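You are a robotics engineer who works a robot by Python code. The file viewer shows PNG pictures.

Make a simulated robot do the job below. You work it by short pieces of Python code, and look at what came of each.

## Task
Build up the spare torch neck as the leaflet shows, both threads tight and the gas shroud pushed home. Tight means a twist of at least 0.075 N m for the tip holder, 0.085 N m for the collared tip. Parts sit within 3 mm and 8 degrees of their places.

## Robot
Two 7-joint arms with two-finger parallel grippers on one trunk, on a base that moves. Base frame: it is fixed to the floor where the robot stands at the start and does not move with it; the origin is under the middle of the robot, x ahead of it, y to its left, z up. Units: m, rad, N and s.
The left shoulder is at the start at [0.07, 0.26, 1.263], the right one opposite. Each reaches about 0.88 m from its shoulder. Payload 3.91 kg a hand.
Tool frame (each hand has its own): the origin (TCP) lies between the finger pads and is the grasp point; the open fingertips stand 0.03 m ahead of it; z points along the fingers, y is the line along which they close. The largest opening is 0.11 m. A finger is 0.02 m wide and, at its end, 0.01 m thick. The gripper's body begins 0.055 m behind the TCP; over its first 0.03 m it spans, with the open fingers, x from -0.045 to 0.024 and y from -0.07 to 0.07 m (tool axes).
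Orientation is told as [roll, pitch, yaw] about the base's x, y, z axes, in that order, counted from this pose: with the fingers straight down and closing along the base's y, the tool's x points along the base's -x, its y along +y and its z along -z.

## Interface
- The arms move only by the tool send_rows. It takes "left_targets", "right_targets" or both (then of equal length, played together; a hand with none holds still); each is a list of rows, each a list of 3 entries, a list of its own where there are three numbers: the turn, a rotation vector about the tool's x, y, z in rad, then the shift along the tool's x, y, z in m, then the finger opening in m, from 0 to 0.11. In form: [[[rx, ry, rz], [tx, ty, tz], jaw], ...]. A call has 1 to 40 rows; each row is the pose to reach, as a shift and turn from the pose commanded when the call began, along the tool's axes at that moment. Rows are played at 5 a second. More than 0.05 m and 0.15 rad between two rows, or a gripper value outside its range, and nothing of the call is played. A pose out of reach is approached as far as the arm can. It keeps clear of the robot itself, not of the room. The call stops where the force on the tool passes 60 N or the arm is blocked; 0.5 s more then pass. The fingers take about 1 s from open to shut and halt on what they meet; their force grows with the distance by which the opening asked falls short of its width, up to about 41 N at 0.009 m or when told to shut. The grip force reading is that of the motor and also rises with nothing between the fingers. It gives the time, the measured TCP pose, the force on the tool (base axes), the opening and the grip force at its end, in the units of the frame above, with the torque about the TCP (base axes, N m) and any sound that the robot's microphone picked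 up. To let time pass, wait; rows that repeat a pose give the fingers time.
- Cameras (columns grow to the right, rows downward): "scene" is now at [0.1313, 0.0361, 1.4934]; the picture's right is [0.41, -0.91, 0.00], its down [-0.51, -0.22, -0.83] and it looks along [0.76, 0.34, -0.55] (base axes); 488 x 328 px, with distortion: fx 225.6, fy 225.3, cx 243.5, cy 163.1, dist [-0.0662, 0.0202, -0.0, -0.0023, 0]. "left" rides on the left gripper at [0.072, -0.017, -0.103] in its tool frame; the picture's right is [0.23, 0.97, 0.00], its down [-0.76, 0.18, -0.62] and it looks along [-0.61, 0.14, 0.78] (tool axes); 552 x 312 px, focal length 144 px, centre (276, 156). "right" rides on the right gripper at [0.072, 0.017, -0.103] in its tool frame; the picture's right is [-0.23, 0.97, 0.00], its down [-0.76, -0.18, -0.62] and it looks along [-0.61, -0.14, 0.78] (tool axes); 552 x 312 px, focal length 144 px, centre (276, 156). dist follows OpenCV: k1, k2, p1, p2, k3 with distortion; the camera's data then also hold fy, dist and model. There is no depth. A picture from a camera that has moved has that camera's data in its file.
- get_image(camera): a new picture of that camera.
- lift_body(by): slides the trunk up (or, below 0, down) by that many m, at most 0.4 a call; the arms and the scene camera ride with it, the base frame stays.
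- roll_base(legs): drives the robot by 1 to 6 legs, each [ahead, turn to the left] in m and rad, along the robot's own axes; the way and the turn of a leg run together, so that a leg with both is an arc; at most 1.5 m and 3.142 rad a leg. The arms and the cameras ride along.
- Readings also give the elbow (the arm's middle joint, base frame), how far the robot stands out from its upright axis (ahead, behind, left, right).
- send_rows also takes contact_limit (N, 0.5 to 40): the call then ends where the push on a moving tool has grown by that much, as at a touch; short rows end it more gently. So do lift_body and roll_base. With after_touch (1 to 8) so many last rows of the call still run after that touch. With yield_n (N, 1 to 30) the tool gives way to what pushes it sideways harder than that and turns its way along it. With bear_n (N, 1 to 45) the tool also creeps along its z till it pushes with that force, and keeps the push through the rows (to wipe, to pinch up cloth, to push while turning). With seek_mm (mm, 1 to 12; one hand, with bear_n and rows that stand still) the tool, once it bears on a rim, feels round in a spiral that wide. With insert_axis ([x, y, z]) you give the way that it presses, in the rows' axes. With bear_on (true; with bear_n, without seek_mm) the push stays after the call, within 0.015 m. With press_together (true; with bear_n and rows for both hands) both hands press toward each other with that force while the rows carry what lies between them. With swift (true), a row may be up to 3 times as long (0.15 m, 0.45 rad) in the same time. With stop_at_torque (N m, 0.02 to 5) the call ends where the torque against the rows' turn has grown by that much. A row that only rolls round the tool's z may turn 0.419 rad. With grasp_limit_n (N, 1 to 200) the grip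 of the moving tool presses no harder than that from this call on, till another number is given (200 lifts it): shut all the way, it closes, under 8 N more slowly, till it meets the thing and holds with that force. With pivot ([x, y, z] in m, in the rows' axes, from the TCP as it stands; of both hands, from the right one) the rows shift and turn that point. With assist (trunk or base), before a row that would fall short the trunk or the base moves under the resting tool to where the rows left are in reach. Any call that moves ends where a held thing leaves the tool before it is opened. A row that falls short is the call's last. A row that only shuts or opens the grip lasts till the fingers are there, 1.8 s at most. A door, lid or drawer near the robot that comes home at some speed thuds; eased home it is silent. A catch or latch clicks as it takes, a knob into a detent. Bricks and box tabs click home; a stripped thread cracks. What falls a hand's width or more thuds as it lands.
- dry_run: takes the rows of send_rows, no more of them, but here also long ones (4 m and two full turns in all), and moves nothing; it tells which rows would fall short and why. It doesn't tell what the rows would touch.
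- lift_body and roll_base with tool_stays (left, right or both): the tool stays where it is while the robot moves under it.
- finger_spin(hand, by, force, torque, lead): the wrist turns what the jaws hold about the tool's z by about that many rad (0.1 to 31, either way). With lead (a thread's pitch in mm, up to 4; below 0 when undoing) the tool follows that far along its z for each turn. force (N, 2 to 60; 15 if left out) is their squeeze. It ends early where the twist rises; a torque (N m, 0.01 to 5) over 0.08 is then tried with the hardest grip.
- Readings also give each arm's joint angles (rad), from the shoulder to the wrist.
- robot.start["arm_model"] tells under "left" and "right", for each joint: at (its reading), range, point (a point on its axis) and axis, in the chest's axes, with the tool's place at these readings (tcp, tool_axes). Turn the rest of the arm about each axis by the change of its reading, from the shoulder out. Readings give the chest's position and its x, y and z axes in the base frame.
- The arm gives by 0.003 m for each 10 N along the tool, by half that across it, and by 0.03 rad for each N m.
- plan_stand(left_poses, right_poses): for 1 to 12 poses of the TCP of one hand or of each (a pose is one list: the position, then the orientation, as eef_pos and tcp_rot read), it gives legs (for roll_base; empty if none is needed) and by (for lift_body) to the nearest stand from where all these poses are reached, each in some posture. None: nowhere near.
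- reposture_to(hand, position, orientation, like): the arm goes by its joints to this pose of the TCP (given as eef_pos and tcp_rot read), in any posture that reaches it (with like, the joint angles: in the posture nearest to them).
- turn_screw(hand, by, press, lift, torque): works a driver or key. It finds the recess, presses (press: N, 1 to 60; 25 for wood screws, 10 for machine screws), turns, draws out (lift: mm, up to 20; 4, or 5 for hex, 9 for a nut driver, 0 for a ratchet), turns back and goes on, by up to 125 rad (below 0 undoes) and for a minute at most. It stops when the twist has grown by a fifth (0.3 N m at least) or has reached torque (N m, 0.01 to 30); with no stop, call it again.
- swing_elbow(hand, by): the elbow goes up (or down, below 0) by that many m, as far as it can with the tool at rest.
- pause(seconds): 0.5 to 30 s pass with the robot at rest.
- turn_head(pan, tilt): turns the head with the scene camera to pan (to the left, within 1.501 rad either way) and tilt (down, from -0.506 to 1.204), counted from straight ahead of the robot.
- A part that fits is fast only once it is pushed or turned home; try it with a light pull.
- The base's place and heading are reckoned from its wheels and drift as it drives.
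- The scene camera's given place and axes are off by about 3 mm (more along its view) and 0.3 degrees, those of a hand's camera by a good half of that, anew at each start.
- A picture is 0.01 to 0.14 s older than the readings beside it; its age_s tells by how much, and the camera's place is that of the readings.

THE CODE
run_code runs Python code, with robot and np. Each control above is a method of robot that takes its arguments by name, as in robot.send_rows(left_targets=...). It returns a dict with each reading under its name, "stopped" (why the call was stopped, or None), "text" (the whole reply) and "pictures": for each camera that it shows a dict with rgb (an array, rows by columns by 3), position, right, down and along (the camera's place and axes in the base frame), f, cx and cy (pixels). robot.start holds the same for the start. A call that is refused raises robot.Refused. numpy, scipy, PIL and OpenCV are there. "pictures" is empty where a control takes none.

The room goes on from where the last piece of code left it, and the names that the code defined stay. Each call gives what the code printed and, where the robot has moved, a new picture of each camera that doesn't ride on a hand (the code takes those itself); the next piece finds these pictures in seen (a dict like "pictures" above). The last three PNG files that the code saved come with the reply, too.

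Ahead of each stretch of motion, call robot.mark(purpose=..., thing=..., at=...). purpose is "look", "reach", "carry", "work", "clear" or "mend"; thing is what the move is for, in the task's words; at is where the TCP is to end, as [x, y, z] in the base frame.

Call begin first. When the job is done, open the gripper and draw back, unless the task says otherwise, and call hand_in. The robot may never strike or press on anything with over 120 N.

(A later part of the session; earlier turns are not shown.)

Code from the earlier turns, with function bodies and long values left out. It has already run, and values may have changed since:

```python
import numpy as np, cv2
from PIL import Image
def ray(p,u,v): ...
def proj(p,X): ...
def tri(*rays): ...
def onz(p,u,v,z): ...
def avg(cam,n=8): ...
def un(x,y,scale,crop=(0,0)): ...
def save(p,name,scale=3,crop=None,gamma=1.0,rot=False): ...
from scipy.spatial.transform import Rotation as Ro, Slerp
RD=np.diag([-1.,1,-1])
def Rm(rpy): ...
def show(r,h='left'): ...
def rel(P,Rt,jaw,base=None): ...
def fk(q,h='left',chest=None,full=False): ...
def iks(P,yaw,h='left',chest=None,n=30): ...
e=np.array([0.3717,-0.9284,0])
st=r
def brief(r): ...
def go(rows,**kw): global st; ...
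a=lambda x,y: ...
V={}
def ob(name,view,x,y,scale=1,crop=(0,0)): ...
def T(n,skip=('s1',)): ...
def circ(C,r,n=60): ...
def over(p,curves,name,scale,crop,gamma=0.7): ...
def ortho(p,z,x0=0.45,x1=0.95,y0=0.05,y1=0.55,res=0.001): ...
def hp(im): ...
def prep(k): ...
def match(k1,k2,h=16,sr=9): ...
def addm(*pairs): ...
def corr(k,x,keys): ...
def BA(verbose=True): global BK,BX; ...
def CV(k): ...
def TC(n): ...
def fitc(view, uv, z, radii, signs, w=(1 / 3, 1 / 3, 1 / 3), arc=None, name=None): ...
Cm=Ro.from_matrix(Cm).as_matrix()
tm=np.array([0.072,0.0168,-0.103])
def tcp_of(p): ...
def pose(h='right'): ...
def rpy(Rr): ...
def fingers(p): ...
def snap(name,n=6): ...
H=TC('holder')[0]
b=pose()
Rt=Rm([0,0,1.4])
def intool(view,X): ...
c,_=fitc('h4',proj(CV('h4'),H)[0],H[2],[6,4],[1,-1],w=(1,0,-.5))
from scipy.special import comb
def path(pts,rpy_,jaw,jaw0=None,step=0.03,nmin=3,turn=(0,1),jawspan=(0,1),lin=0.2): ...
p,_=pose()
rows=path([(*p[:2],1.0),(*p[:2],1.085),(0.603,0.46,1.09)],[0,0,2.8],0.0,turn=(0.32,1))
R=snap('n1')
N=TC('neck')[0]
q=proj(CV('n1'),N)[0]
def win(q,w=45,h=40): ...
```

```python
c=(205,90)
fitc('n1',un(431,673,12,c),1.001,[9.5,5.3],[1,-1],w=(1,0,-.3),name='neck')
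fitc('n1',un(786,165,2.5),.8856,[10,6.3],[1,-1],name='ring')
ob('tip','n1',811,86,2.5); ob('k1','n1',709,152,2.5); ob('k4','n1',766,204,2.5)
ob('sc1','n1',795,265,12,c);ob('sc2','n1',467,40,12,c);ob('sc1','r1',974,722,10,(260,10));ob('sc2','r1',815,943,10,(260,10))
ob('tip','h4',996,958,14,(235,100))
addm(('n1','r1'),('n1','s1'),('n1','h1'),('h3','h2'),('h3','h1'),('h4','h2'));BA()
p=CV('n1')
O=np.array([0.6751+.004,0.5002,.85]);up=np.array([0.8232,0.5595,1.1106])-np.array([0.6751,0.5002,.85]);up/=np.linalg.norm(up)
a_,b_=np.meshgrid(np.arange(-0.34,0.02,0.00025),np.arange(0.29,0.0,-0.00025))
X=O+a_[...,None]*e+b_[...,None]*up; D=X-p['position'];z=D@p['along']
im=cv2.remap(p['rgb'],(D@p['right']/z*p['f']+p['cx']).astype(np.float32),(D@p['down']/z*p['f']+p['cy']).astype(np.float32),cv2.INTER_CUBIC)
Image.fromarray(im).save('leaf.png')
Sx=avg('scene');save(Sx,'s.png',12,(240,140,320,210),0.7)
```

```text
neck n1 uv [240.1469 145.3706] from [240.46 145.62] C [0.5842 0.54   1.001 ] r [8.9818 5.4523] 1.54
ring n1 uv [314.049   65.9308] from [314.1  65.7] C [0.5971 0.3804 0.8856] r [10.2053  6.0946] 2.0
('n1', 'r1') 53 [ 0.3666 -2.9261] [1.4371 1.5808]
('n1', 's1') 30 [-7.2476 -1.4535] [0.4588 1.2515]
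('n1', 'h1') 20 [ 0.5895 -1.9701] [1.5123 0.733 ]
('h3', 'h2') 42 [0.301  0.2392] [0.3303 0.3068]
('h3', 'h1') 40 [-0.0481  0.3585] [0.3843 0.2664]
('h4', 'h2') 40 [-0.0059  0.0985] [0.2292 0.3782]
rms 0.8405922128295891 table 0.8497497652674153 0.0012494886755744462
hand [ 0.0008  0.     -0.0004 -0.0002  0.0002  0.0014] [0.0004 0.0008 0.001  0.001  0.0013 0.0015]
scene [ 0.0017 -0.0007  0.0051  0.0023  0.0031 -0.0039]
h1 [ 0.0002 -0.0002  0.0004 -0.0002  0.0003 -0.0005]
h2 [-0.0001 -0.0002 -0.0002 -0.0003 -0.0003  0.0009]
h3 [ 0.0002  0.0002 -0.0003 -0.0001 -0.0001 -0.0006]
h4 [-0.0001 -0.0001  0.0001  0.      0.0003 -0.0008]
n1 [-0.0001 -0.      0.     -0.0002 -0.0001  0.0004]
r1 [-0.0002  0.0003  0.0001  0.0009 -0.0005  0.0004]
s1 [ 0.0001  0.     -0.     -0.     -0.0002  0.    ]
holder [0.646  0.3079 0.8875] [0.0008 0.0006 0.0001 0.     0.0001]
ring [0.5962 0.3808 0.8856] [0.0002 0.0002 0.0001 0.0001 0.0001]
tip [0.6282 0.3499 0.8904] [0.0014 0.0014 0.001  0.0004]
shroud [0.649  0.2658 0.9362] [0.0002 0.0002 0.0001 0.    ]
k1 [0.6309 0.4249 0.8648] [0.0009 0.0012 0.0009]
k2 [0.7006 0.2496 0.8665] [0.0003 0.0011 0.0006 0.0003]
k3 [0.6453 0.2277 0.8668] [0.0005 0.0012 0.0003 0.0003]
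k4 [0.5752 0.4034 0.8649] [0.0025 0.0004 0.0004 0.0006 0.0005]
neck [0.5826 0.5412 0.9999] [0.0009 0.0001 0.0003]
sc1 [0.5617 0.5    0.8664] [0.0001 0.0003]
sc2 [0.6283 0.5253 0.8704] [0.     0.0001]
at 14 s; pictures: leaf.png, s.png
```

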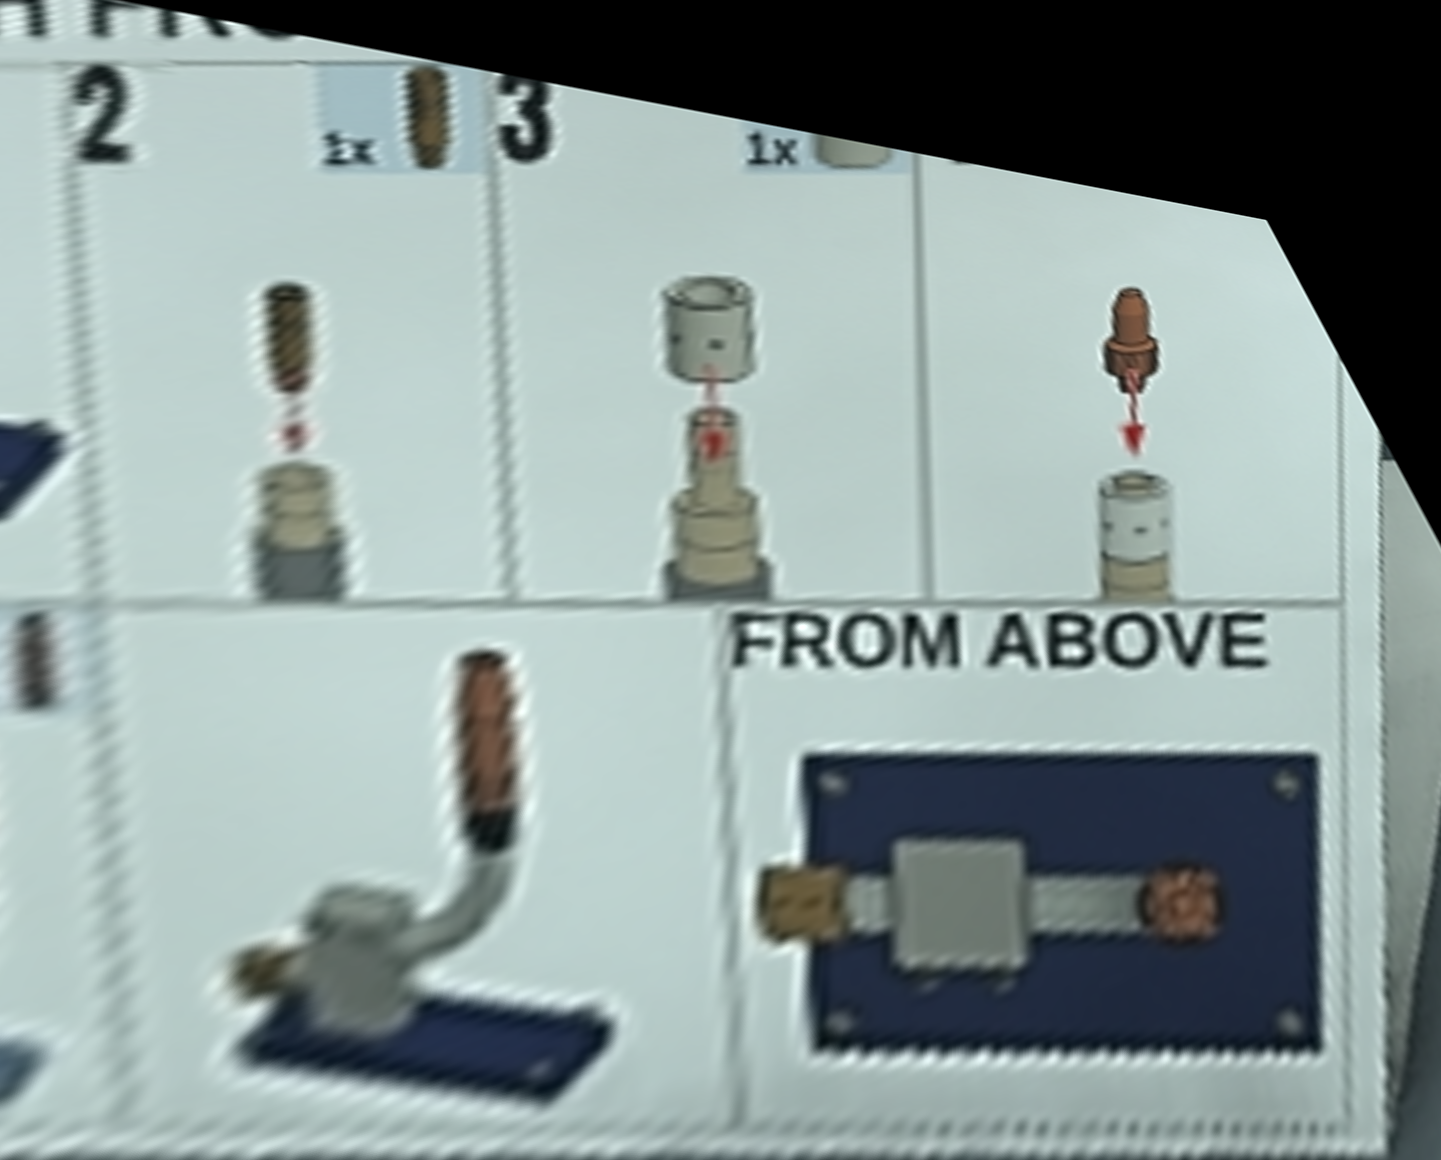

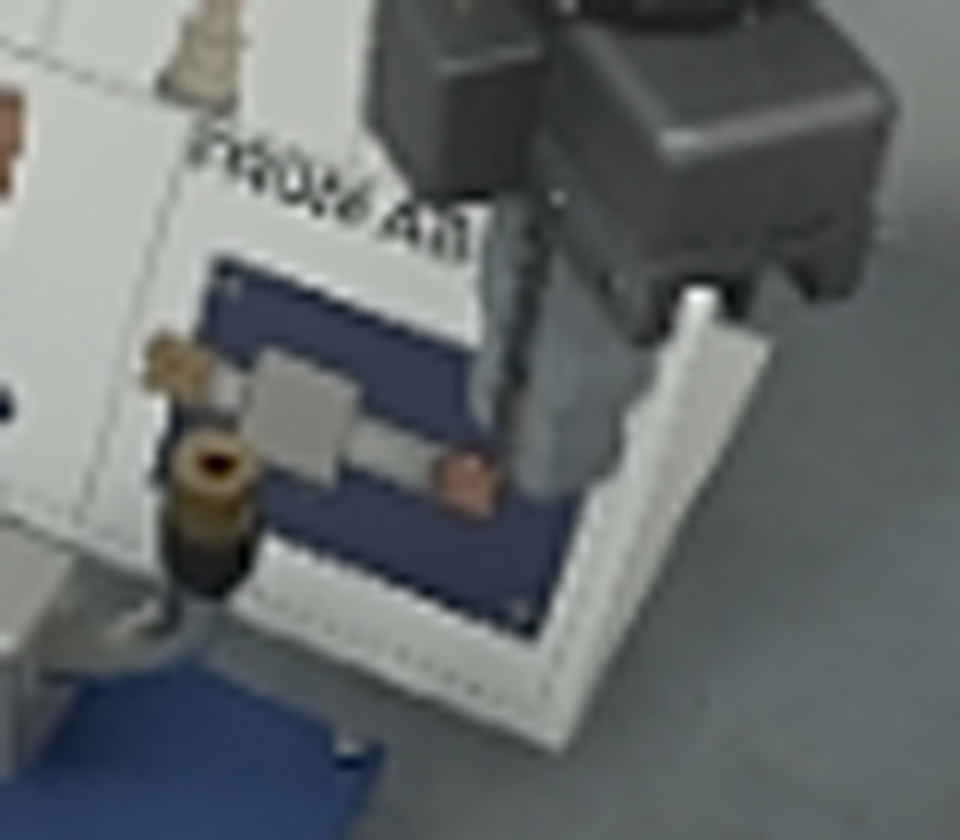

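```python
P,Rr=tcp_of(V['n1'])
c_,_=fitc('n1',un(852,635,12,(205,90)),P[2]-0.0133,[6,4.2],[1,-1],w=(1,0,0)); print(intool('n1',c_))
N=TC('neck')[0]
rows=path([(0.585,0.53,1.09),(N[0],N[1],1.068)],[0,0,3.1],0.0,step=0.015)
r=go(rows)
R=snap('n2'); save(R,'r.png',2.5)
over(CV('n2'),[circ(N,.009),circ(N,.0054)],'o.png',14,(235,85,325,165))
```

```text
None n1 uv [275.2565 142.7515] from [275.54 142.46] C [0.599  0.4618 1.0777] r [6.1242 4.0784] 1.82
[-0.0022 -0.0003  0.0133]
time_s: 16.1
right_eef_pos: [0.5851, 0.5417, 1.0671]
right_tcp_rot: [-0.004, -0.005, 3.096]
right_force: [-0.1, -0.3, -0.5]
right_moment: [0.0, 0.01, 0.0]
right_opening: 0.0107
right_finger_force: 41.5
right_joint angles: [1.986, 0.183, -2.107, 1.497, -1.14, 0.442, 0.817]
right_elbow: [0.6603, 0.318, 1.3978]
right joints allow a turn about the tool's z of: [2.269, -4.014]
robot x, y, heading: [0.1878, 0.1064, 1.043]
chest position: [0.1883, 0.106, 1.2643]
TCP n2 [0.585  0.5418 1.068 ] [-0.0015 -0.0071  3.099 ]
at 16 s; pictures: scene, r.png, o.png
```

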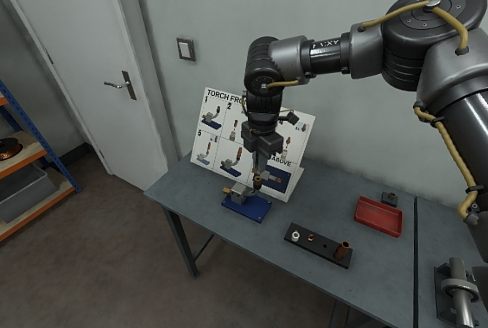

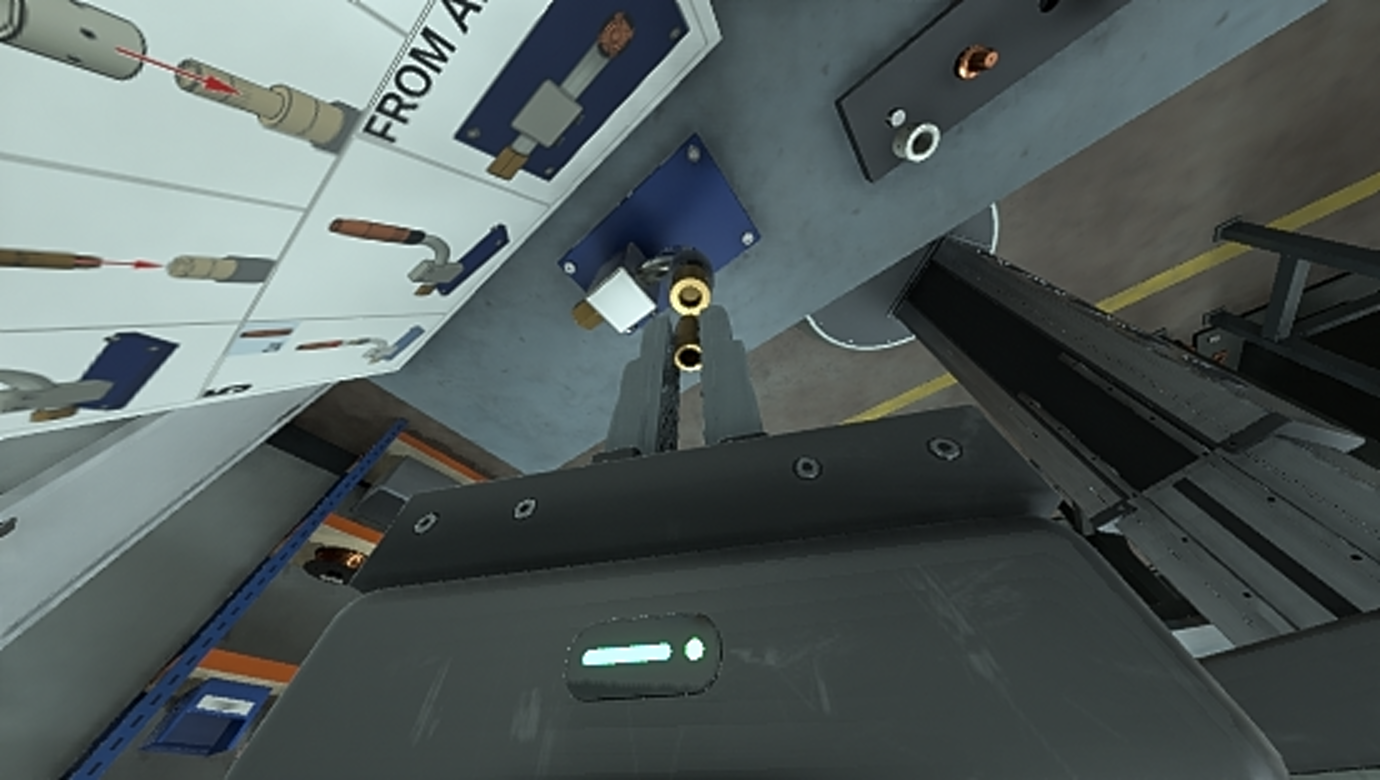

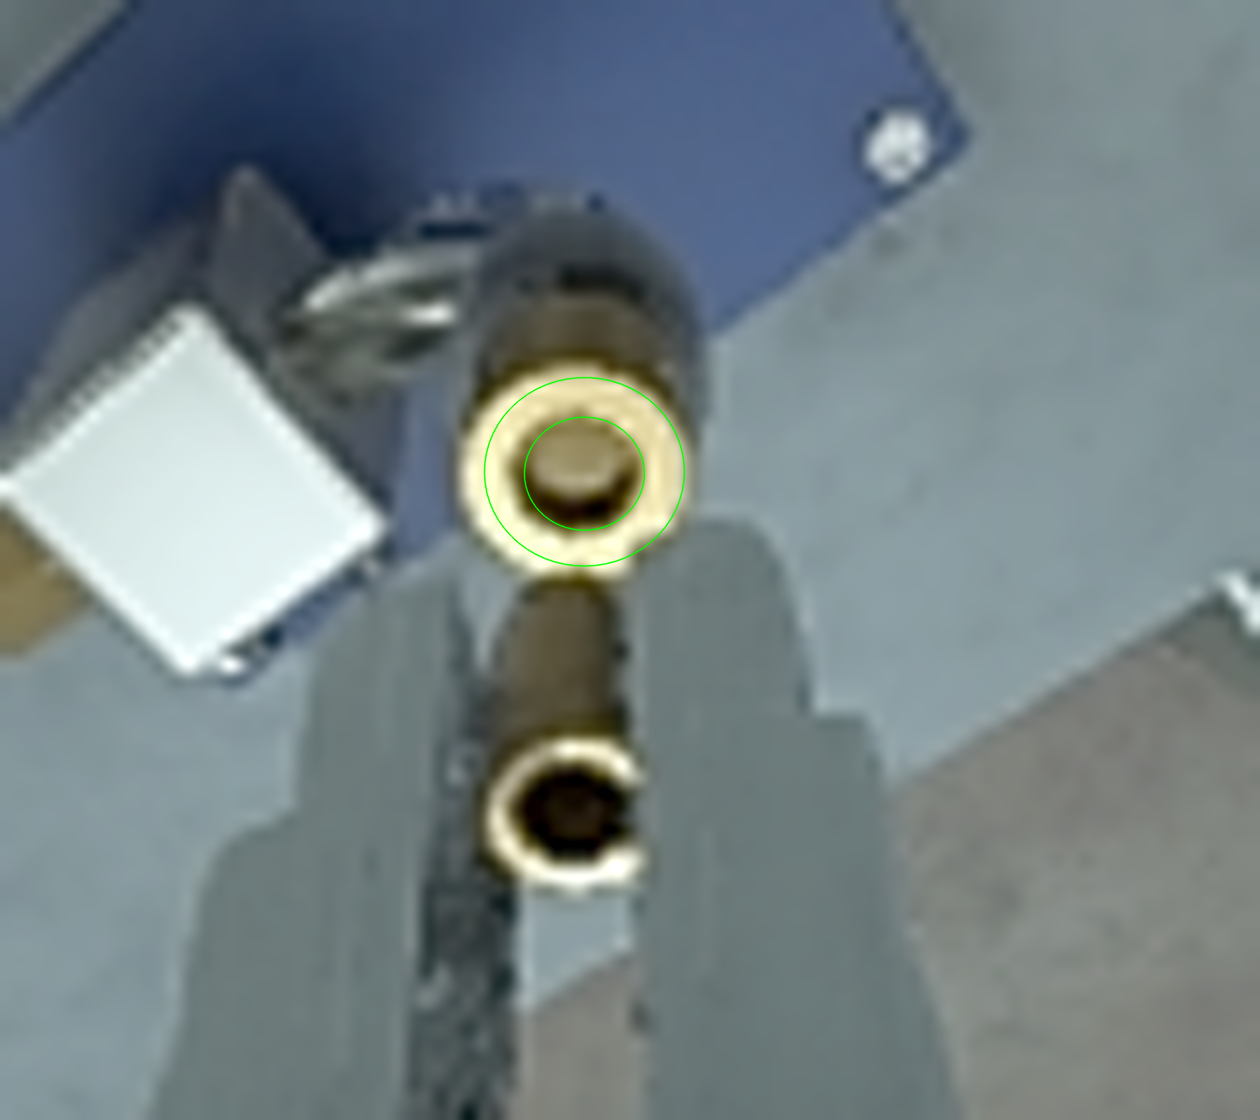

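```python
c=(235,85)
fitc('n2',un(578,472,14,c),1.0,[10,5.5],[1,-1],w=(1,0,0),name='neck')
fitc('n2',un(923,140,2.5),.8856,[10,6.3],[1,-1],name='ring')
ob('sc1','n2',897,148,14,c);ob('sc2','n2',693,153,2.5);ob('tip','n2',993,58,2.5)
addm(('n2','n1'),('n2','r1'),('n2','s1'));BA()
N=TC('neck')[0];H=TC('holder')[0]
print('neck in tool',intool('n2',N))
hz=intool('h4',H); print('holder at grasp',hz)
P,Rr=tcp_of(V['n2'])
c_,_=fitc('n2',un(574,812,14,c),P[2]-hz[2],[6,4.2],[1,-1],w=(1,0,0)); hold=intool('n2',c_); print(hold)
def tc(view,c,r):
    P,Rr=tcp_of(V[view]); return P+circ(c,r)@Rr.T
over(CV('n2'),[circ(N,.010),circ(N,.0055),tc('n2',hold,.006),tc('n2',hold+[0,0,.021],.006),tc('n2',hold+[0,0,.030],.004)],'o.png',18,(250,100,305,155))
```

```text
neck n2 uv [275.5238 118.3733] from [275.82 118.25] C [0.583  0.5421 1.    ] r [9.9124 5.86  ] 1.96
ring n2 uv [368.5397  56.7256] from [368.9  55.7] C [0.5953 0.3805 0.8856] r [10.115   6.3255] 1.99
('n2', 'n1') 60 [1.3389 0.0601] [0.8221 1.7701]
('n2', 'r1') 55 [ 2.1025 -3.8663] [0.9055 1.684 ]
('n2', 's1') 54 [-5.8769 -1.5777] [0.611  0.9248]
rms 0.8819703619894156 table 0.8497304709625454 0.0012474953493526798
hand [ 0.0007 -0.0001 -0.0005 -0.      0.0006  0.0014] [0.0004 0.0008 0.001  0.0009 0.0012 0.0014]
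scene [ 0.002  -0.001   0.0047  0.002   0.0026 -0.0036]
h1 [ 0.0002 -0.0002  0.0005 -0.0001  0.0003 -0.0007]
h2 [-0.0001 -0.0002 -0.0002 -0.0003 -0.0003  0.0008]
h3 [ 0.0002  0.0002 -0.0003 -0.0001 -0.0001 -0.0007]
h4 [-0.0001 -0.      0.0001  0.0001  0.0004 -0.0008]
n1 [-0.0001 -0.0001  0.0001 -0.      0.0007  0.0001]
n2 [ 0.      0.     -0.0004 -0.     -0.0013  0.001 ]
r1 [-0.0001  0.0002  0.0002  0.001  -0.0005  0.    ]
s1 [ 0.0001  0.     -0.     -0.     -0.0002  0.    ]
holder [0.6459 0.3077 0.8875] [0.0008 0.0006 0.0001 0.     0.0001]
ring [0.5961 0.3807 0.8856] [0.0002 0.0002 0.0001 0.0001 0.0001 0.0001]
tip [0.6283 0.3495 0.8907] [0.0012 0.0012 0.0011 0.0006 0.0011]
shroud [0.6489 0.2656 0.9362] [0.0002 0.0002 0.0001 0.    ]
k1 [0.6308 0.4247 0.8648] [0.0009 0.0012 0.0009]
k2 [0.7005 0.2494 0.8665] [0.0003 0.0011 0.0006 0.0003]
k3 [0.6452 0.2275 0.8669] [0.0005 0.0012 0.0003 0.0003]
k4 [0.575  0.4033 0.8649] [0.0024 0.0004 0.0004 0.0006 0.0005]
neck [0.5828 0.542  0.9989] [0.0013 0.0005 0.0005 0.0004]
sc1 [0.5616 0.4999 0.8666] [0.0001 0.0004 0.0001]
sc2 [0.6285 0.5267 0.8668] [0.0008 0.0007 0.0007]
neck in tool [-0.0017  0.0001  0.0692]
holder at grasp [-0.001  -0.0005  0.0133]
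None n2 uv [275.3965 142.8138] from [275.54 142.54] C [0.5833 0.5421 1.0547] r [6.0574 4.071 ] 1.83
[-0.0016 -0.0002  0.0133]
at 16 s; pictures: o.png
```

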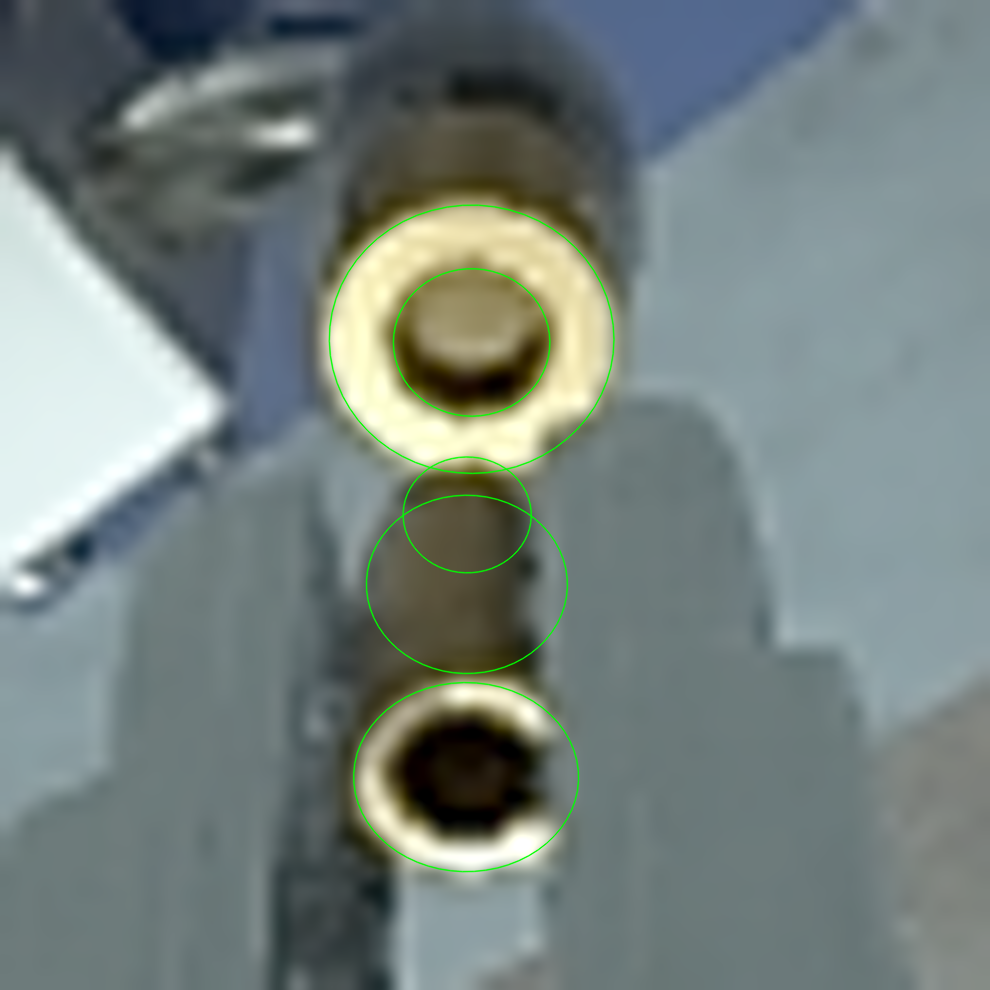

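```python
Rt=Rm([0,0,3.1]); off=np.array([-0.0014,-0.0002,0])
G=N-Rt@off
r=go(path([(G[0],G[1],1.047)],[0,0,3.1],0.0,step=0.006))
R=snap('n3'); print('neck in tool',intool('n3',N))
over(CV('n3'),[circ(N,.010),circ(N,.0055)],'o.png',18,(250,100,305,155))
```

```text
time_s: 17.1
right_eef_pos: [0.5848, 0.5417, 1.0469]
right_tcp_rot: [0.003, 0.001, 3.095]
right_force: [0.1, 0.8, -0.5]
right_moment: [-0.03, -0.01, 0.01]
right_opening: 0.0107
right_finger_force: 40.8
right_joint angles: [1.948, 0.176, -2.114, 1.496, -1.127, 0.407, 0.826]
right_elbow: [0.6618, 0.3231, 1.3884]
right joints allow a turn about the tool's z of: [2.269, -4.014]
robot x, y, heading: [0.1878, 0.1064, 1.043]
chest position: [0.1887, 0.1061, 1.2643]
TCP n3 [0.5849 0.5416 1.0473] [ 0.004  -0.0009  3.098 ]
neck in tool [-0.0021 -0.0005  0.0484]
at 17 s; pictures: scene, o.png
```

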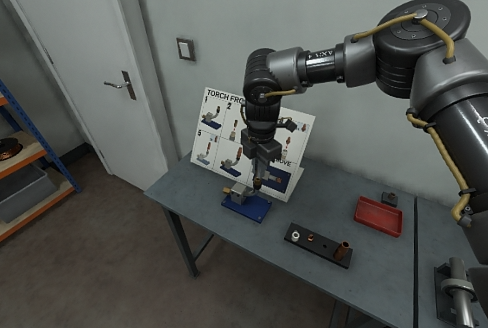

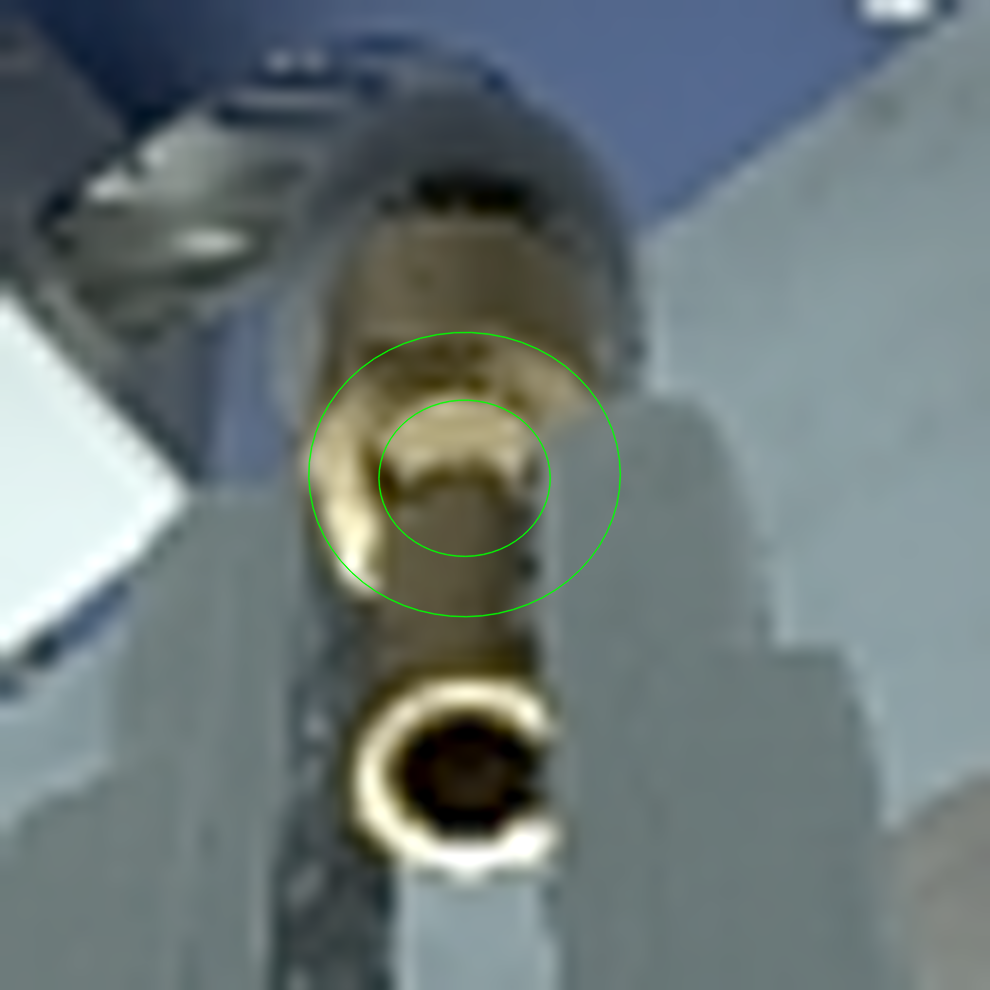

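```python
robot.mark(purpose='carry',thing='tip holder',at=[G[0],G[1],1.036])
b=pose()
rows=[rel((G[0],G[1],z),Rt,0.0,b) for z in np.arange(1.0455,1.0315,-0.0015)]
r=go(rows,contact_limit=4)
R=snap('n4'); print('neck in tool',intool('n4',N))
over(CV('n4'),[circ(N,.010),circ(N,.0055)],'o.png',18,(250,100,305,155))
```

```text
time_s: 18.7
right_eef_pos: [0.5823, 0.5417, 1.0401]
right_tcp_rot: [0.003, 0.001, 3.095]
right_force: [1.3, -0.7, 1.5]
right_moment: [0.01, -0.03, -0.01]
right_opening: 0.0107
right_finger_force: 40.6
right_joint angles: [1.948, 0.169, -2.135, 1.499, -1.103, 0.407, 0.836]
right_elbow: [0.6602, 0.3228, 1.3897]
right joints allow a turn about the tool's z of: [2.269, -4.014]
robot x, y, heading: [0.1877, 0.1063, 1.043]
chest position: [0.1878, 0.1077, 1.2642]
stopped in row 5 (right hand): the force on the tool changed by as much as was asked; the commanded pose now lies on the row's line, as far along as the tool got
TCP n4 [0.5831 0.5418 1.0404] [0.0031 0.0001 3.099 ]
neck in tool [-0.0003 -0.0003  0.0416]
at 19 s; pictures: scene, o.png
```

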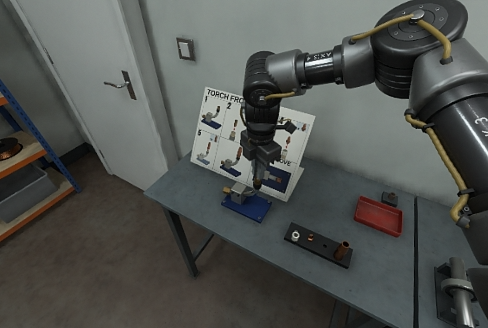

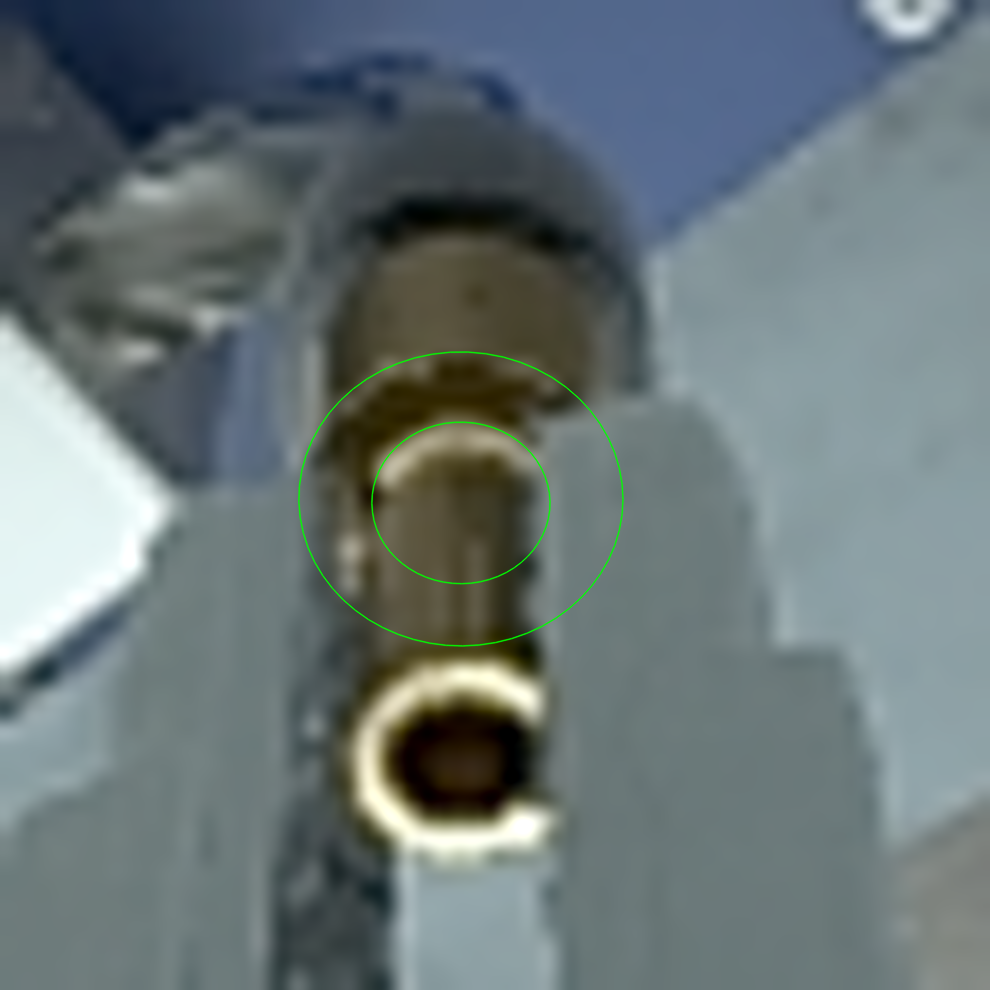

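```python
robot.mark(purpose='work',thing='tip holder',at=[0.583,0.5418,1.036])
rows=[[[0,0,a],[0,0,0],0.0] for a in [0.2,0.55,0.95,1.35,1.75,2.05]]
r=go(rows,bear_n=4,stop_at_torque=0.1)
R=snap('n5'); print('neck in tool',intool('n5',N))
over(CV('n5'),[circ(N,.010),circ(N,.0055)],'o.png',18,(250,100,305,155))
```

```text
time_s: 20.4
right_eef_pos: [0.5822, 0.5416, 1.0396]
right_tcp_rot: [-0.005, 0.004, 1.049]
right_force: [1.5, 1.5, 2.7]
right_moment: [0.0, 0.03, 0.01]
right_opening: 0.0107
right_finger_force: 41.1
right_joint angles: [1.766, 0.225, -1.78, 1.415, -1.442, 0.215, 2.749]
right_elbow: [0.6825, 0.325, 1.3302]
right joints allow a turn about the tool's z of: [0.175, -6.109]
robot x, y, heading: [0.1878, 0.1064, 1.043]
chest position: [0.1876, 0.1078, 1.2643]
TCP n5 [0.5839 0.5416 1.0403] [-0.0061  0.0003  1.0482]
neck in tool [0.0002 0.0014 0.0414]
at 20 s; pictures: scene, o.png
```

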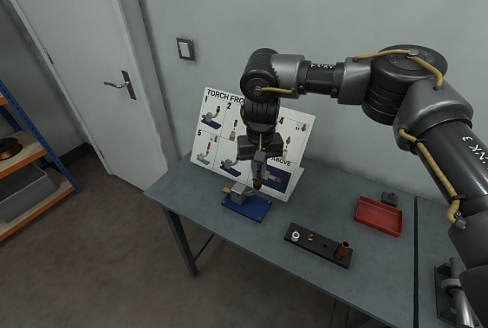

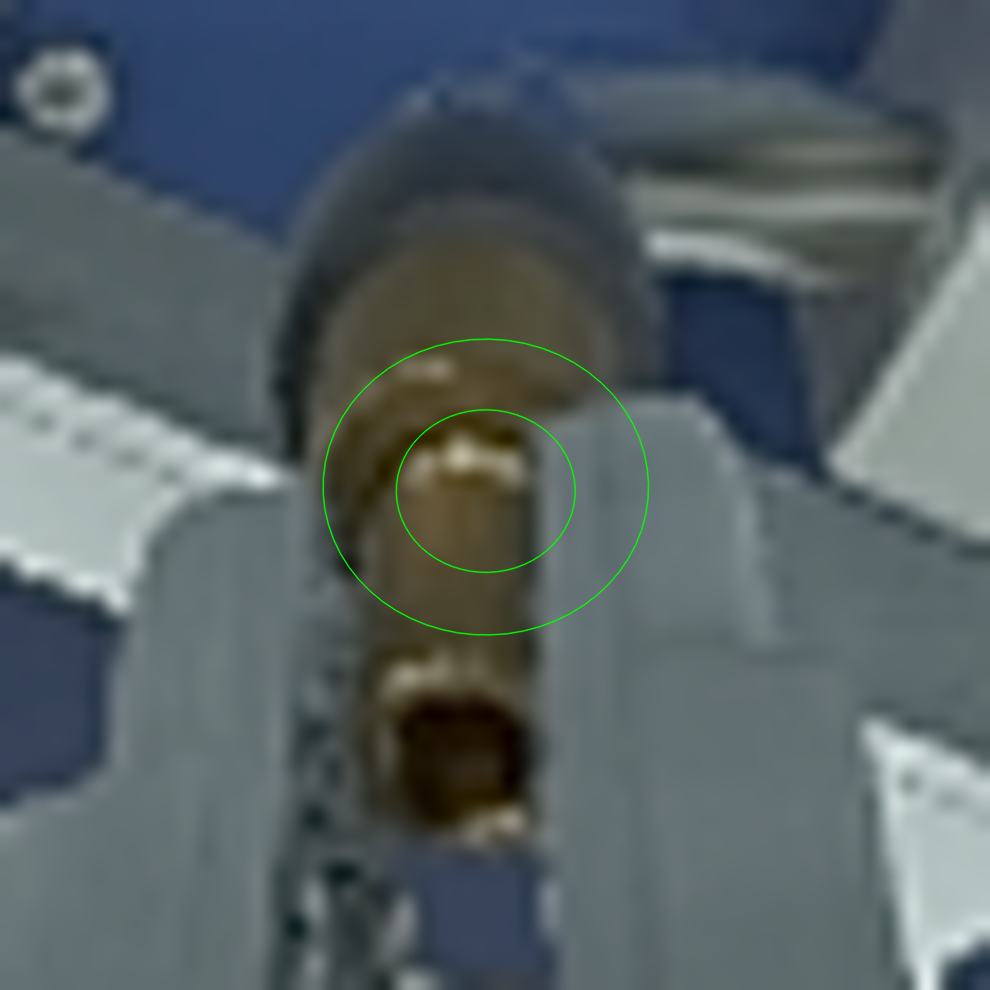

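```python
r=robot.finger_spin(hand='right',by=28,force=15,torque=0.12,lead=1.25); st=r; brief(r)
R=snap('n6'); print('neck in tool',intool('n6',N))
over(CV('n6'),[circ(N,.010),circ(N+[0,0,.021],.006)],'o.png',18,(250,100,305,160))
```

```text
time_s: 79.8
right_eef_pos: [0.5844, 0.5404, 1.0356]
right_tcp_rot: [0.001, 0.006, -2.234]
right_force: [0.1, 0.0, 0.2]
right_mean force: [-0.2, -0.16, 0.18]
right_moment: [0.01, 0.04, 0.03]
right_opening: 0.0193
right_finger_force: 0.2
right_joint angles: [1.845, 0.213, -1.953, 1.471, -1.274, 0.29, -0.183]
right_elbow: [0.6757, 0.3268, 1.3521]
robot x, y, heading: [0.1878, 0.1064, 1.043]
chest position: [0.1875, 0.1078, 1.2642]
fingers rolled: 23.161
strokes: 10
stopped: the twist at the wrist rose to the torque asked for
TCP n6 [0.584  0.5416 1.033 ] [ 0.0028  0.0053 -2.2349]
neck in tool [-0.0006 -0.0012  0.0341]
at 80 s; pictures: scene, o.png
```

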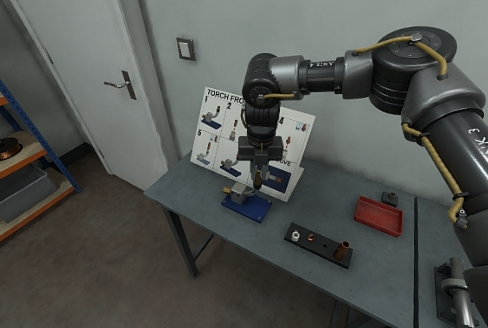

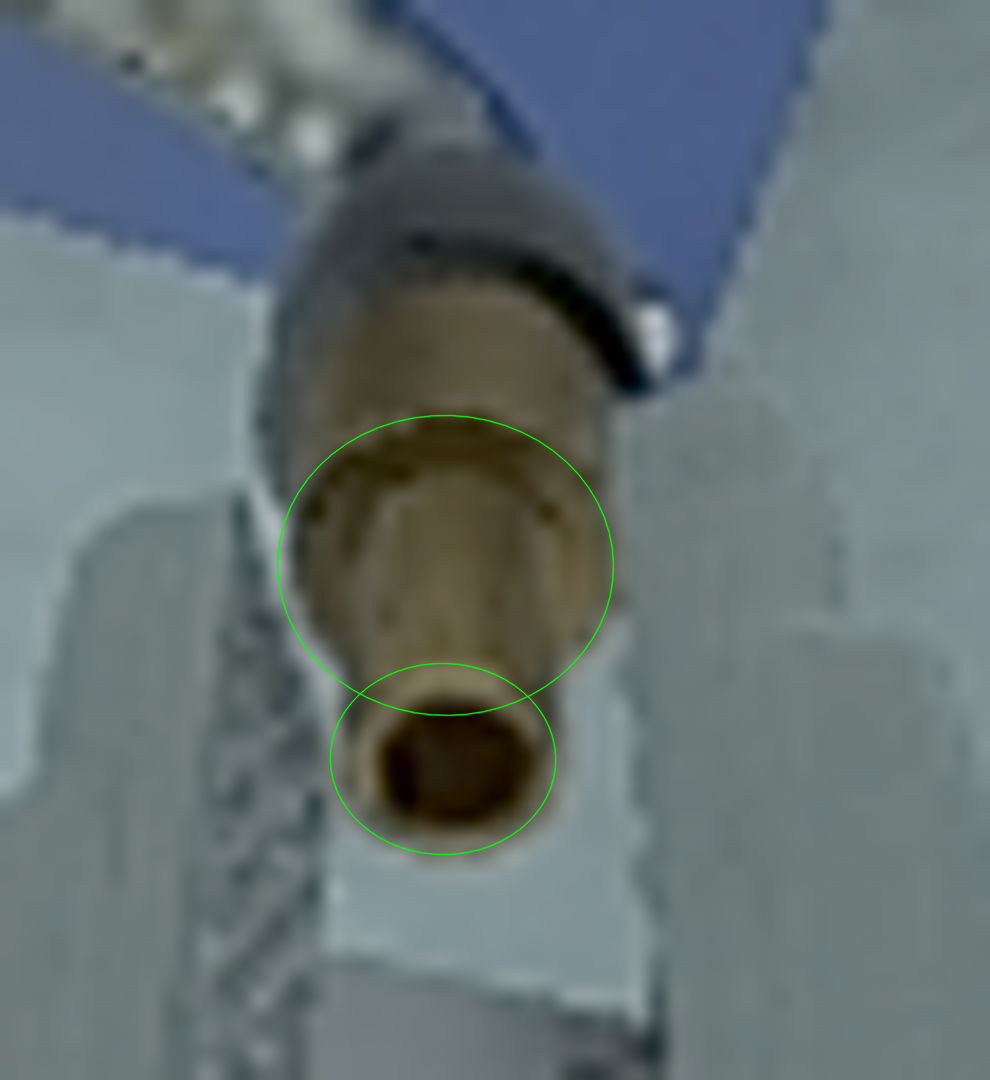

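```python
c_,_=fitc('n6',un(453,763,18,(250,100)),N[2]+.021,[6,4.2],[1,-1],w=(1,0,0),name='htop')
Rg=TC('ring')[0];p,_=pose()
rows=path([(*p[:2],1.10),(*p[:2],1.10),(*Rg[:2],1.10),(*Rg[:2],1.0),(*Rg[:2],0.922)],[0,0,3.3],0.036,jaw0=0.02,turn=(0.15,0.9),jawspan=(0,0.3))
P,Rr=pose();print(np.array([P+Rr@r_[1] for r_ in rows]))
robot.mark(purpose='reach',thing='white gas diffuser ring',at=[Rg[0],Rg[1],0.901])
r=go(rows)
R=snap('g1'); save(R,'r.png',2.5)
fitc('g1',proj(CV('g1'),Rg)[0],Rg[2],[10,6.3],[1,-1],name='ring')
over(CV('g1'),fingers(R)+[circ(Rg,.010),circ([*Rg[:2],.865],.01)],'o.png',14,(235,90,325,175))
```

```text
htop n6 uv [274.7508 141.8353] from [274.69 141.92] C [0.5831 0.5415 1.0199] r [5.4575 4.1051] 0.84
[[0.584  0.5415 1.0443]
 [0.5841 0.539  1.0655]
 [0.5857 0.519  1.0846]
 [0.5883 0.4847 1.0842]
 [0.591  0.4492 1.0709]
 [0.5933 0.4182 1.0474]
 [0.595  0.3964 1.0164]
 [0.5958 0.3853 0.9836]
 [0.5961 0.3814 0.9547]
 [0.5961 0.3807 0.9334]
 [0.5961 0.3807 0.922 ]]
time_s: 82.4
right_eef_pos: [0.5978, 0.3803, 0.9226]
right_tcp_rot: [-0.006, -0.001, -2.986]
right_force: [0.4, 1.0, 0.6]
right_moment: [-0.01, -0.04, -0.03]
right_opening: 0.0343
right_finger_force: 0.0
right_joint angles: [1.688, 0.527, -2.053, 2.058, -1.141, -0.106, 0.801]
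right_elbow: [0.7635, 0.2443, 1.2896]
right joints allow a turn about the tool's z of: [2.094, -3.84]
robot x, y, heading: [0.1878, 0.1064, 1.043]
chest position: [0.1877, 0.1076, 1.2637]
TCP g1 [0.5972 0.3799 0.9234] [-0.0066 -0.0021 -2.988 ]
ring g1 uv [275.2122 129.7864] from [274.88 129.66] C [0.596  0.3803 0.8856] r [9.951  6.4058] 1.92
at 82 s; pictures: scene, r.png, o.png
```

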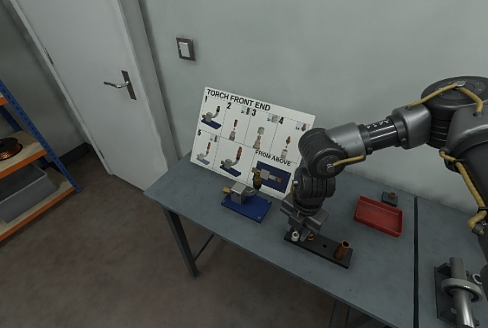

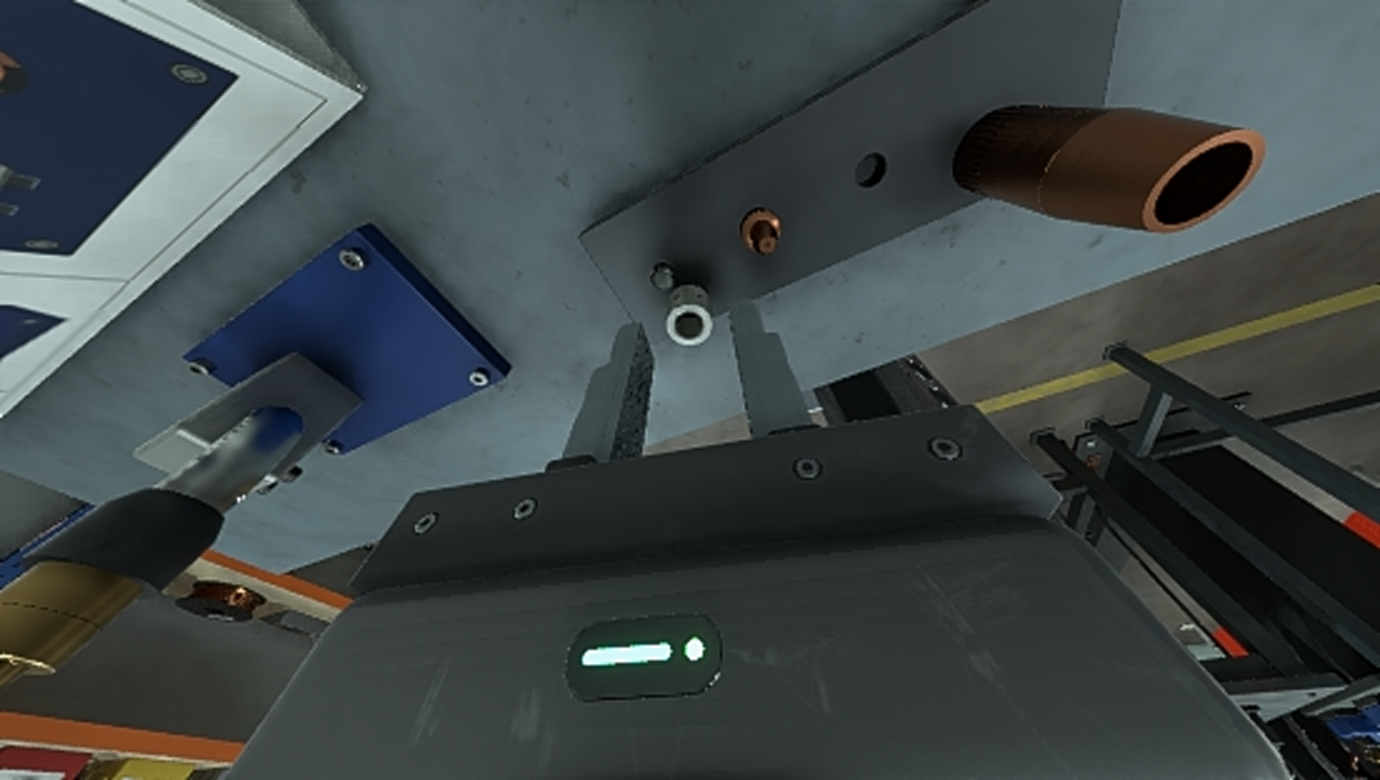

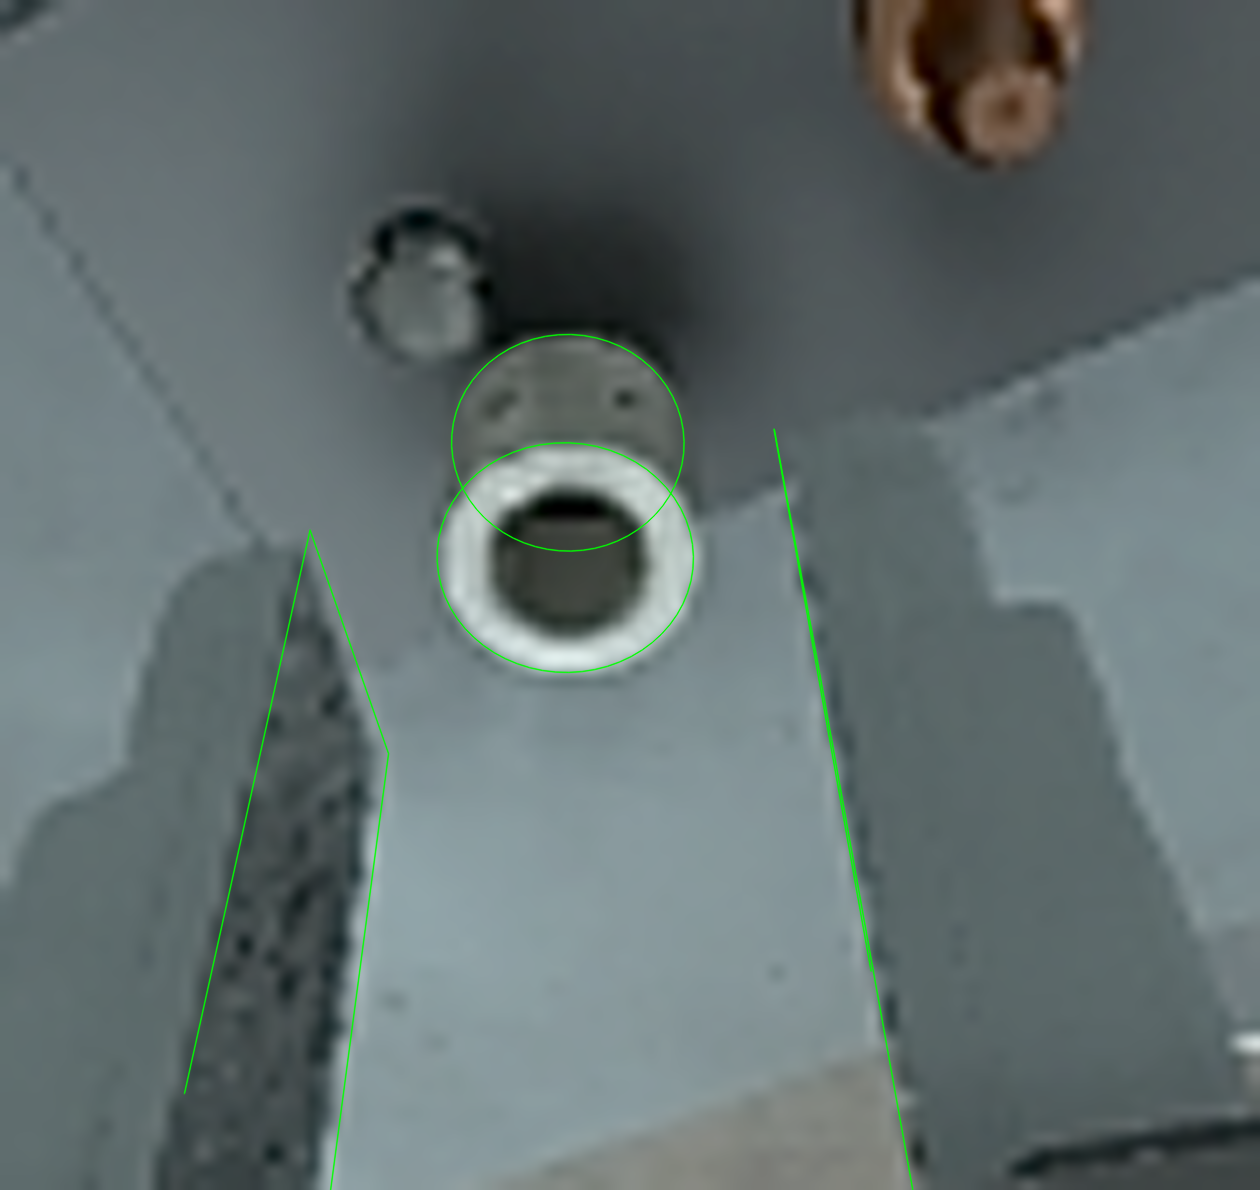

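```python
ob('tip','g1',1008,108,14,(235,90)); ob('sc1','g1',480,378,2.5); ob('sc2','g1',352,260,2.5)
fitc('g1',proj(CV('g1'),TC('shroud')[0])[0],.9362,[10,7.8],[1,-1],w=(1,0,-.5),name='shroud')
Rt=Rm([0,0,3.3])
rows=path([(0.596,0.3805,0.901)],[0,0,3.3],0.028,jaw0=0.036,step=0.006)
rows.append([rows[-1][0],rows[-1][1],0.0])
r=go(rows,grasp_limit_n=18)
R=snap('g2')
c_,_=fitc('g2',proj(CV('g2'),Rg)[0],Rg[2],[10,6.3],[1,-1]); print(intool('g2',c_))
over(CV('g2'),fingers(R)+[circ(c_,.010),circ([*c_[:2],.865],.01)],'o.png',14,(235,90,325,175))
```

```text
shroud g1 uv [480.1576  74.0975] from [475.04  74.29] C [0.6488 0.2628 0.9362] r [10.259   7.7254] 1.72
time_s: 84.6
right_eef_pos: [0.5947, 0.3815, 0.8983]
right_tcp_rot: [0.002, 0.005, -2.978]
right_force: [-0.3, 0.3, 0.7]
right_moment: [-0.03, 0.03, -0.01]
right_opening: 0.0188
right_finger_force: 15.9
right_joint angles: [1.648, 0.501, -2.089, 2.019, -1.108, -0.143, 0.777]
right_elbow: [0.7564, 0.2555, 1.276]
right joints allow a turn about the tool's z of: [2.269, -3.84]
robot x, y, heading: [0.1878, 0.1064, 1.043]
chest position: [0.1866, 0.107, 1.2613]
TCP g2 [0.5936 0.3812 0.8988] [ 0.0009  0.0041 -2.9772]
None g2 uv [274.675  140.6658] from [275.54 138.8 ] C [0.5941 0.3816 0.8856] r [10.1048  6.0126] 1.29
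[ 0.0006 -0.0004  0.0132]
at 85 s; pictures: scene, o.png
```

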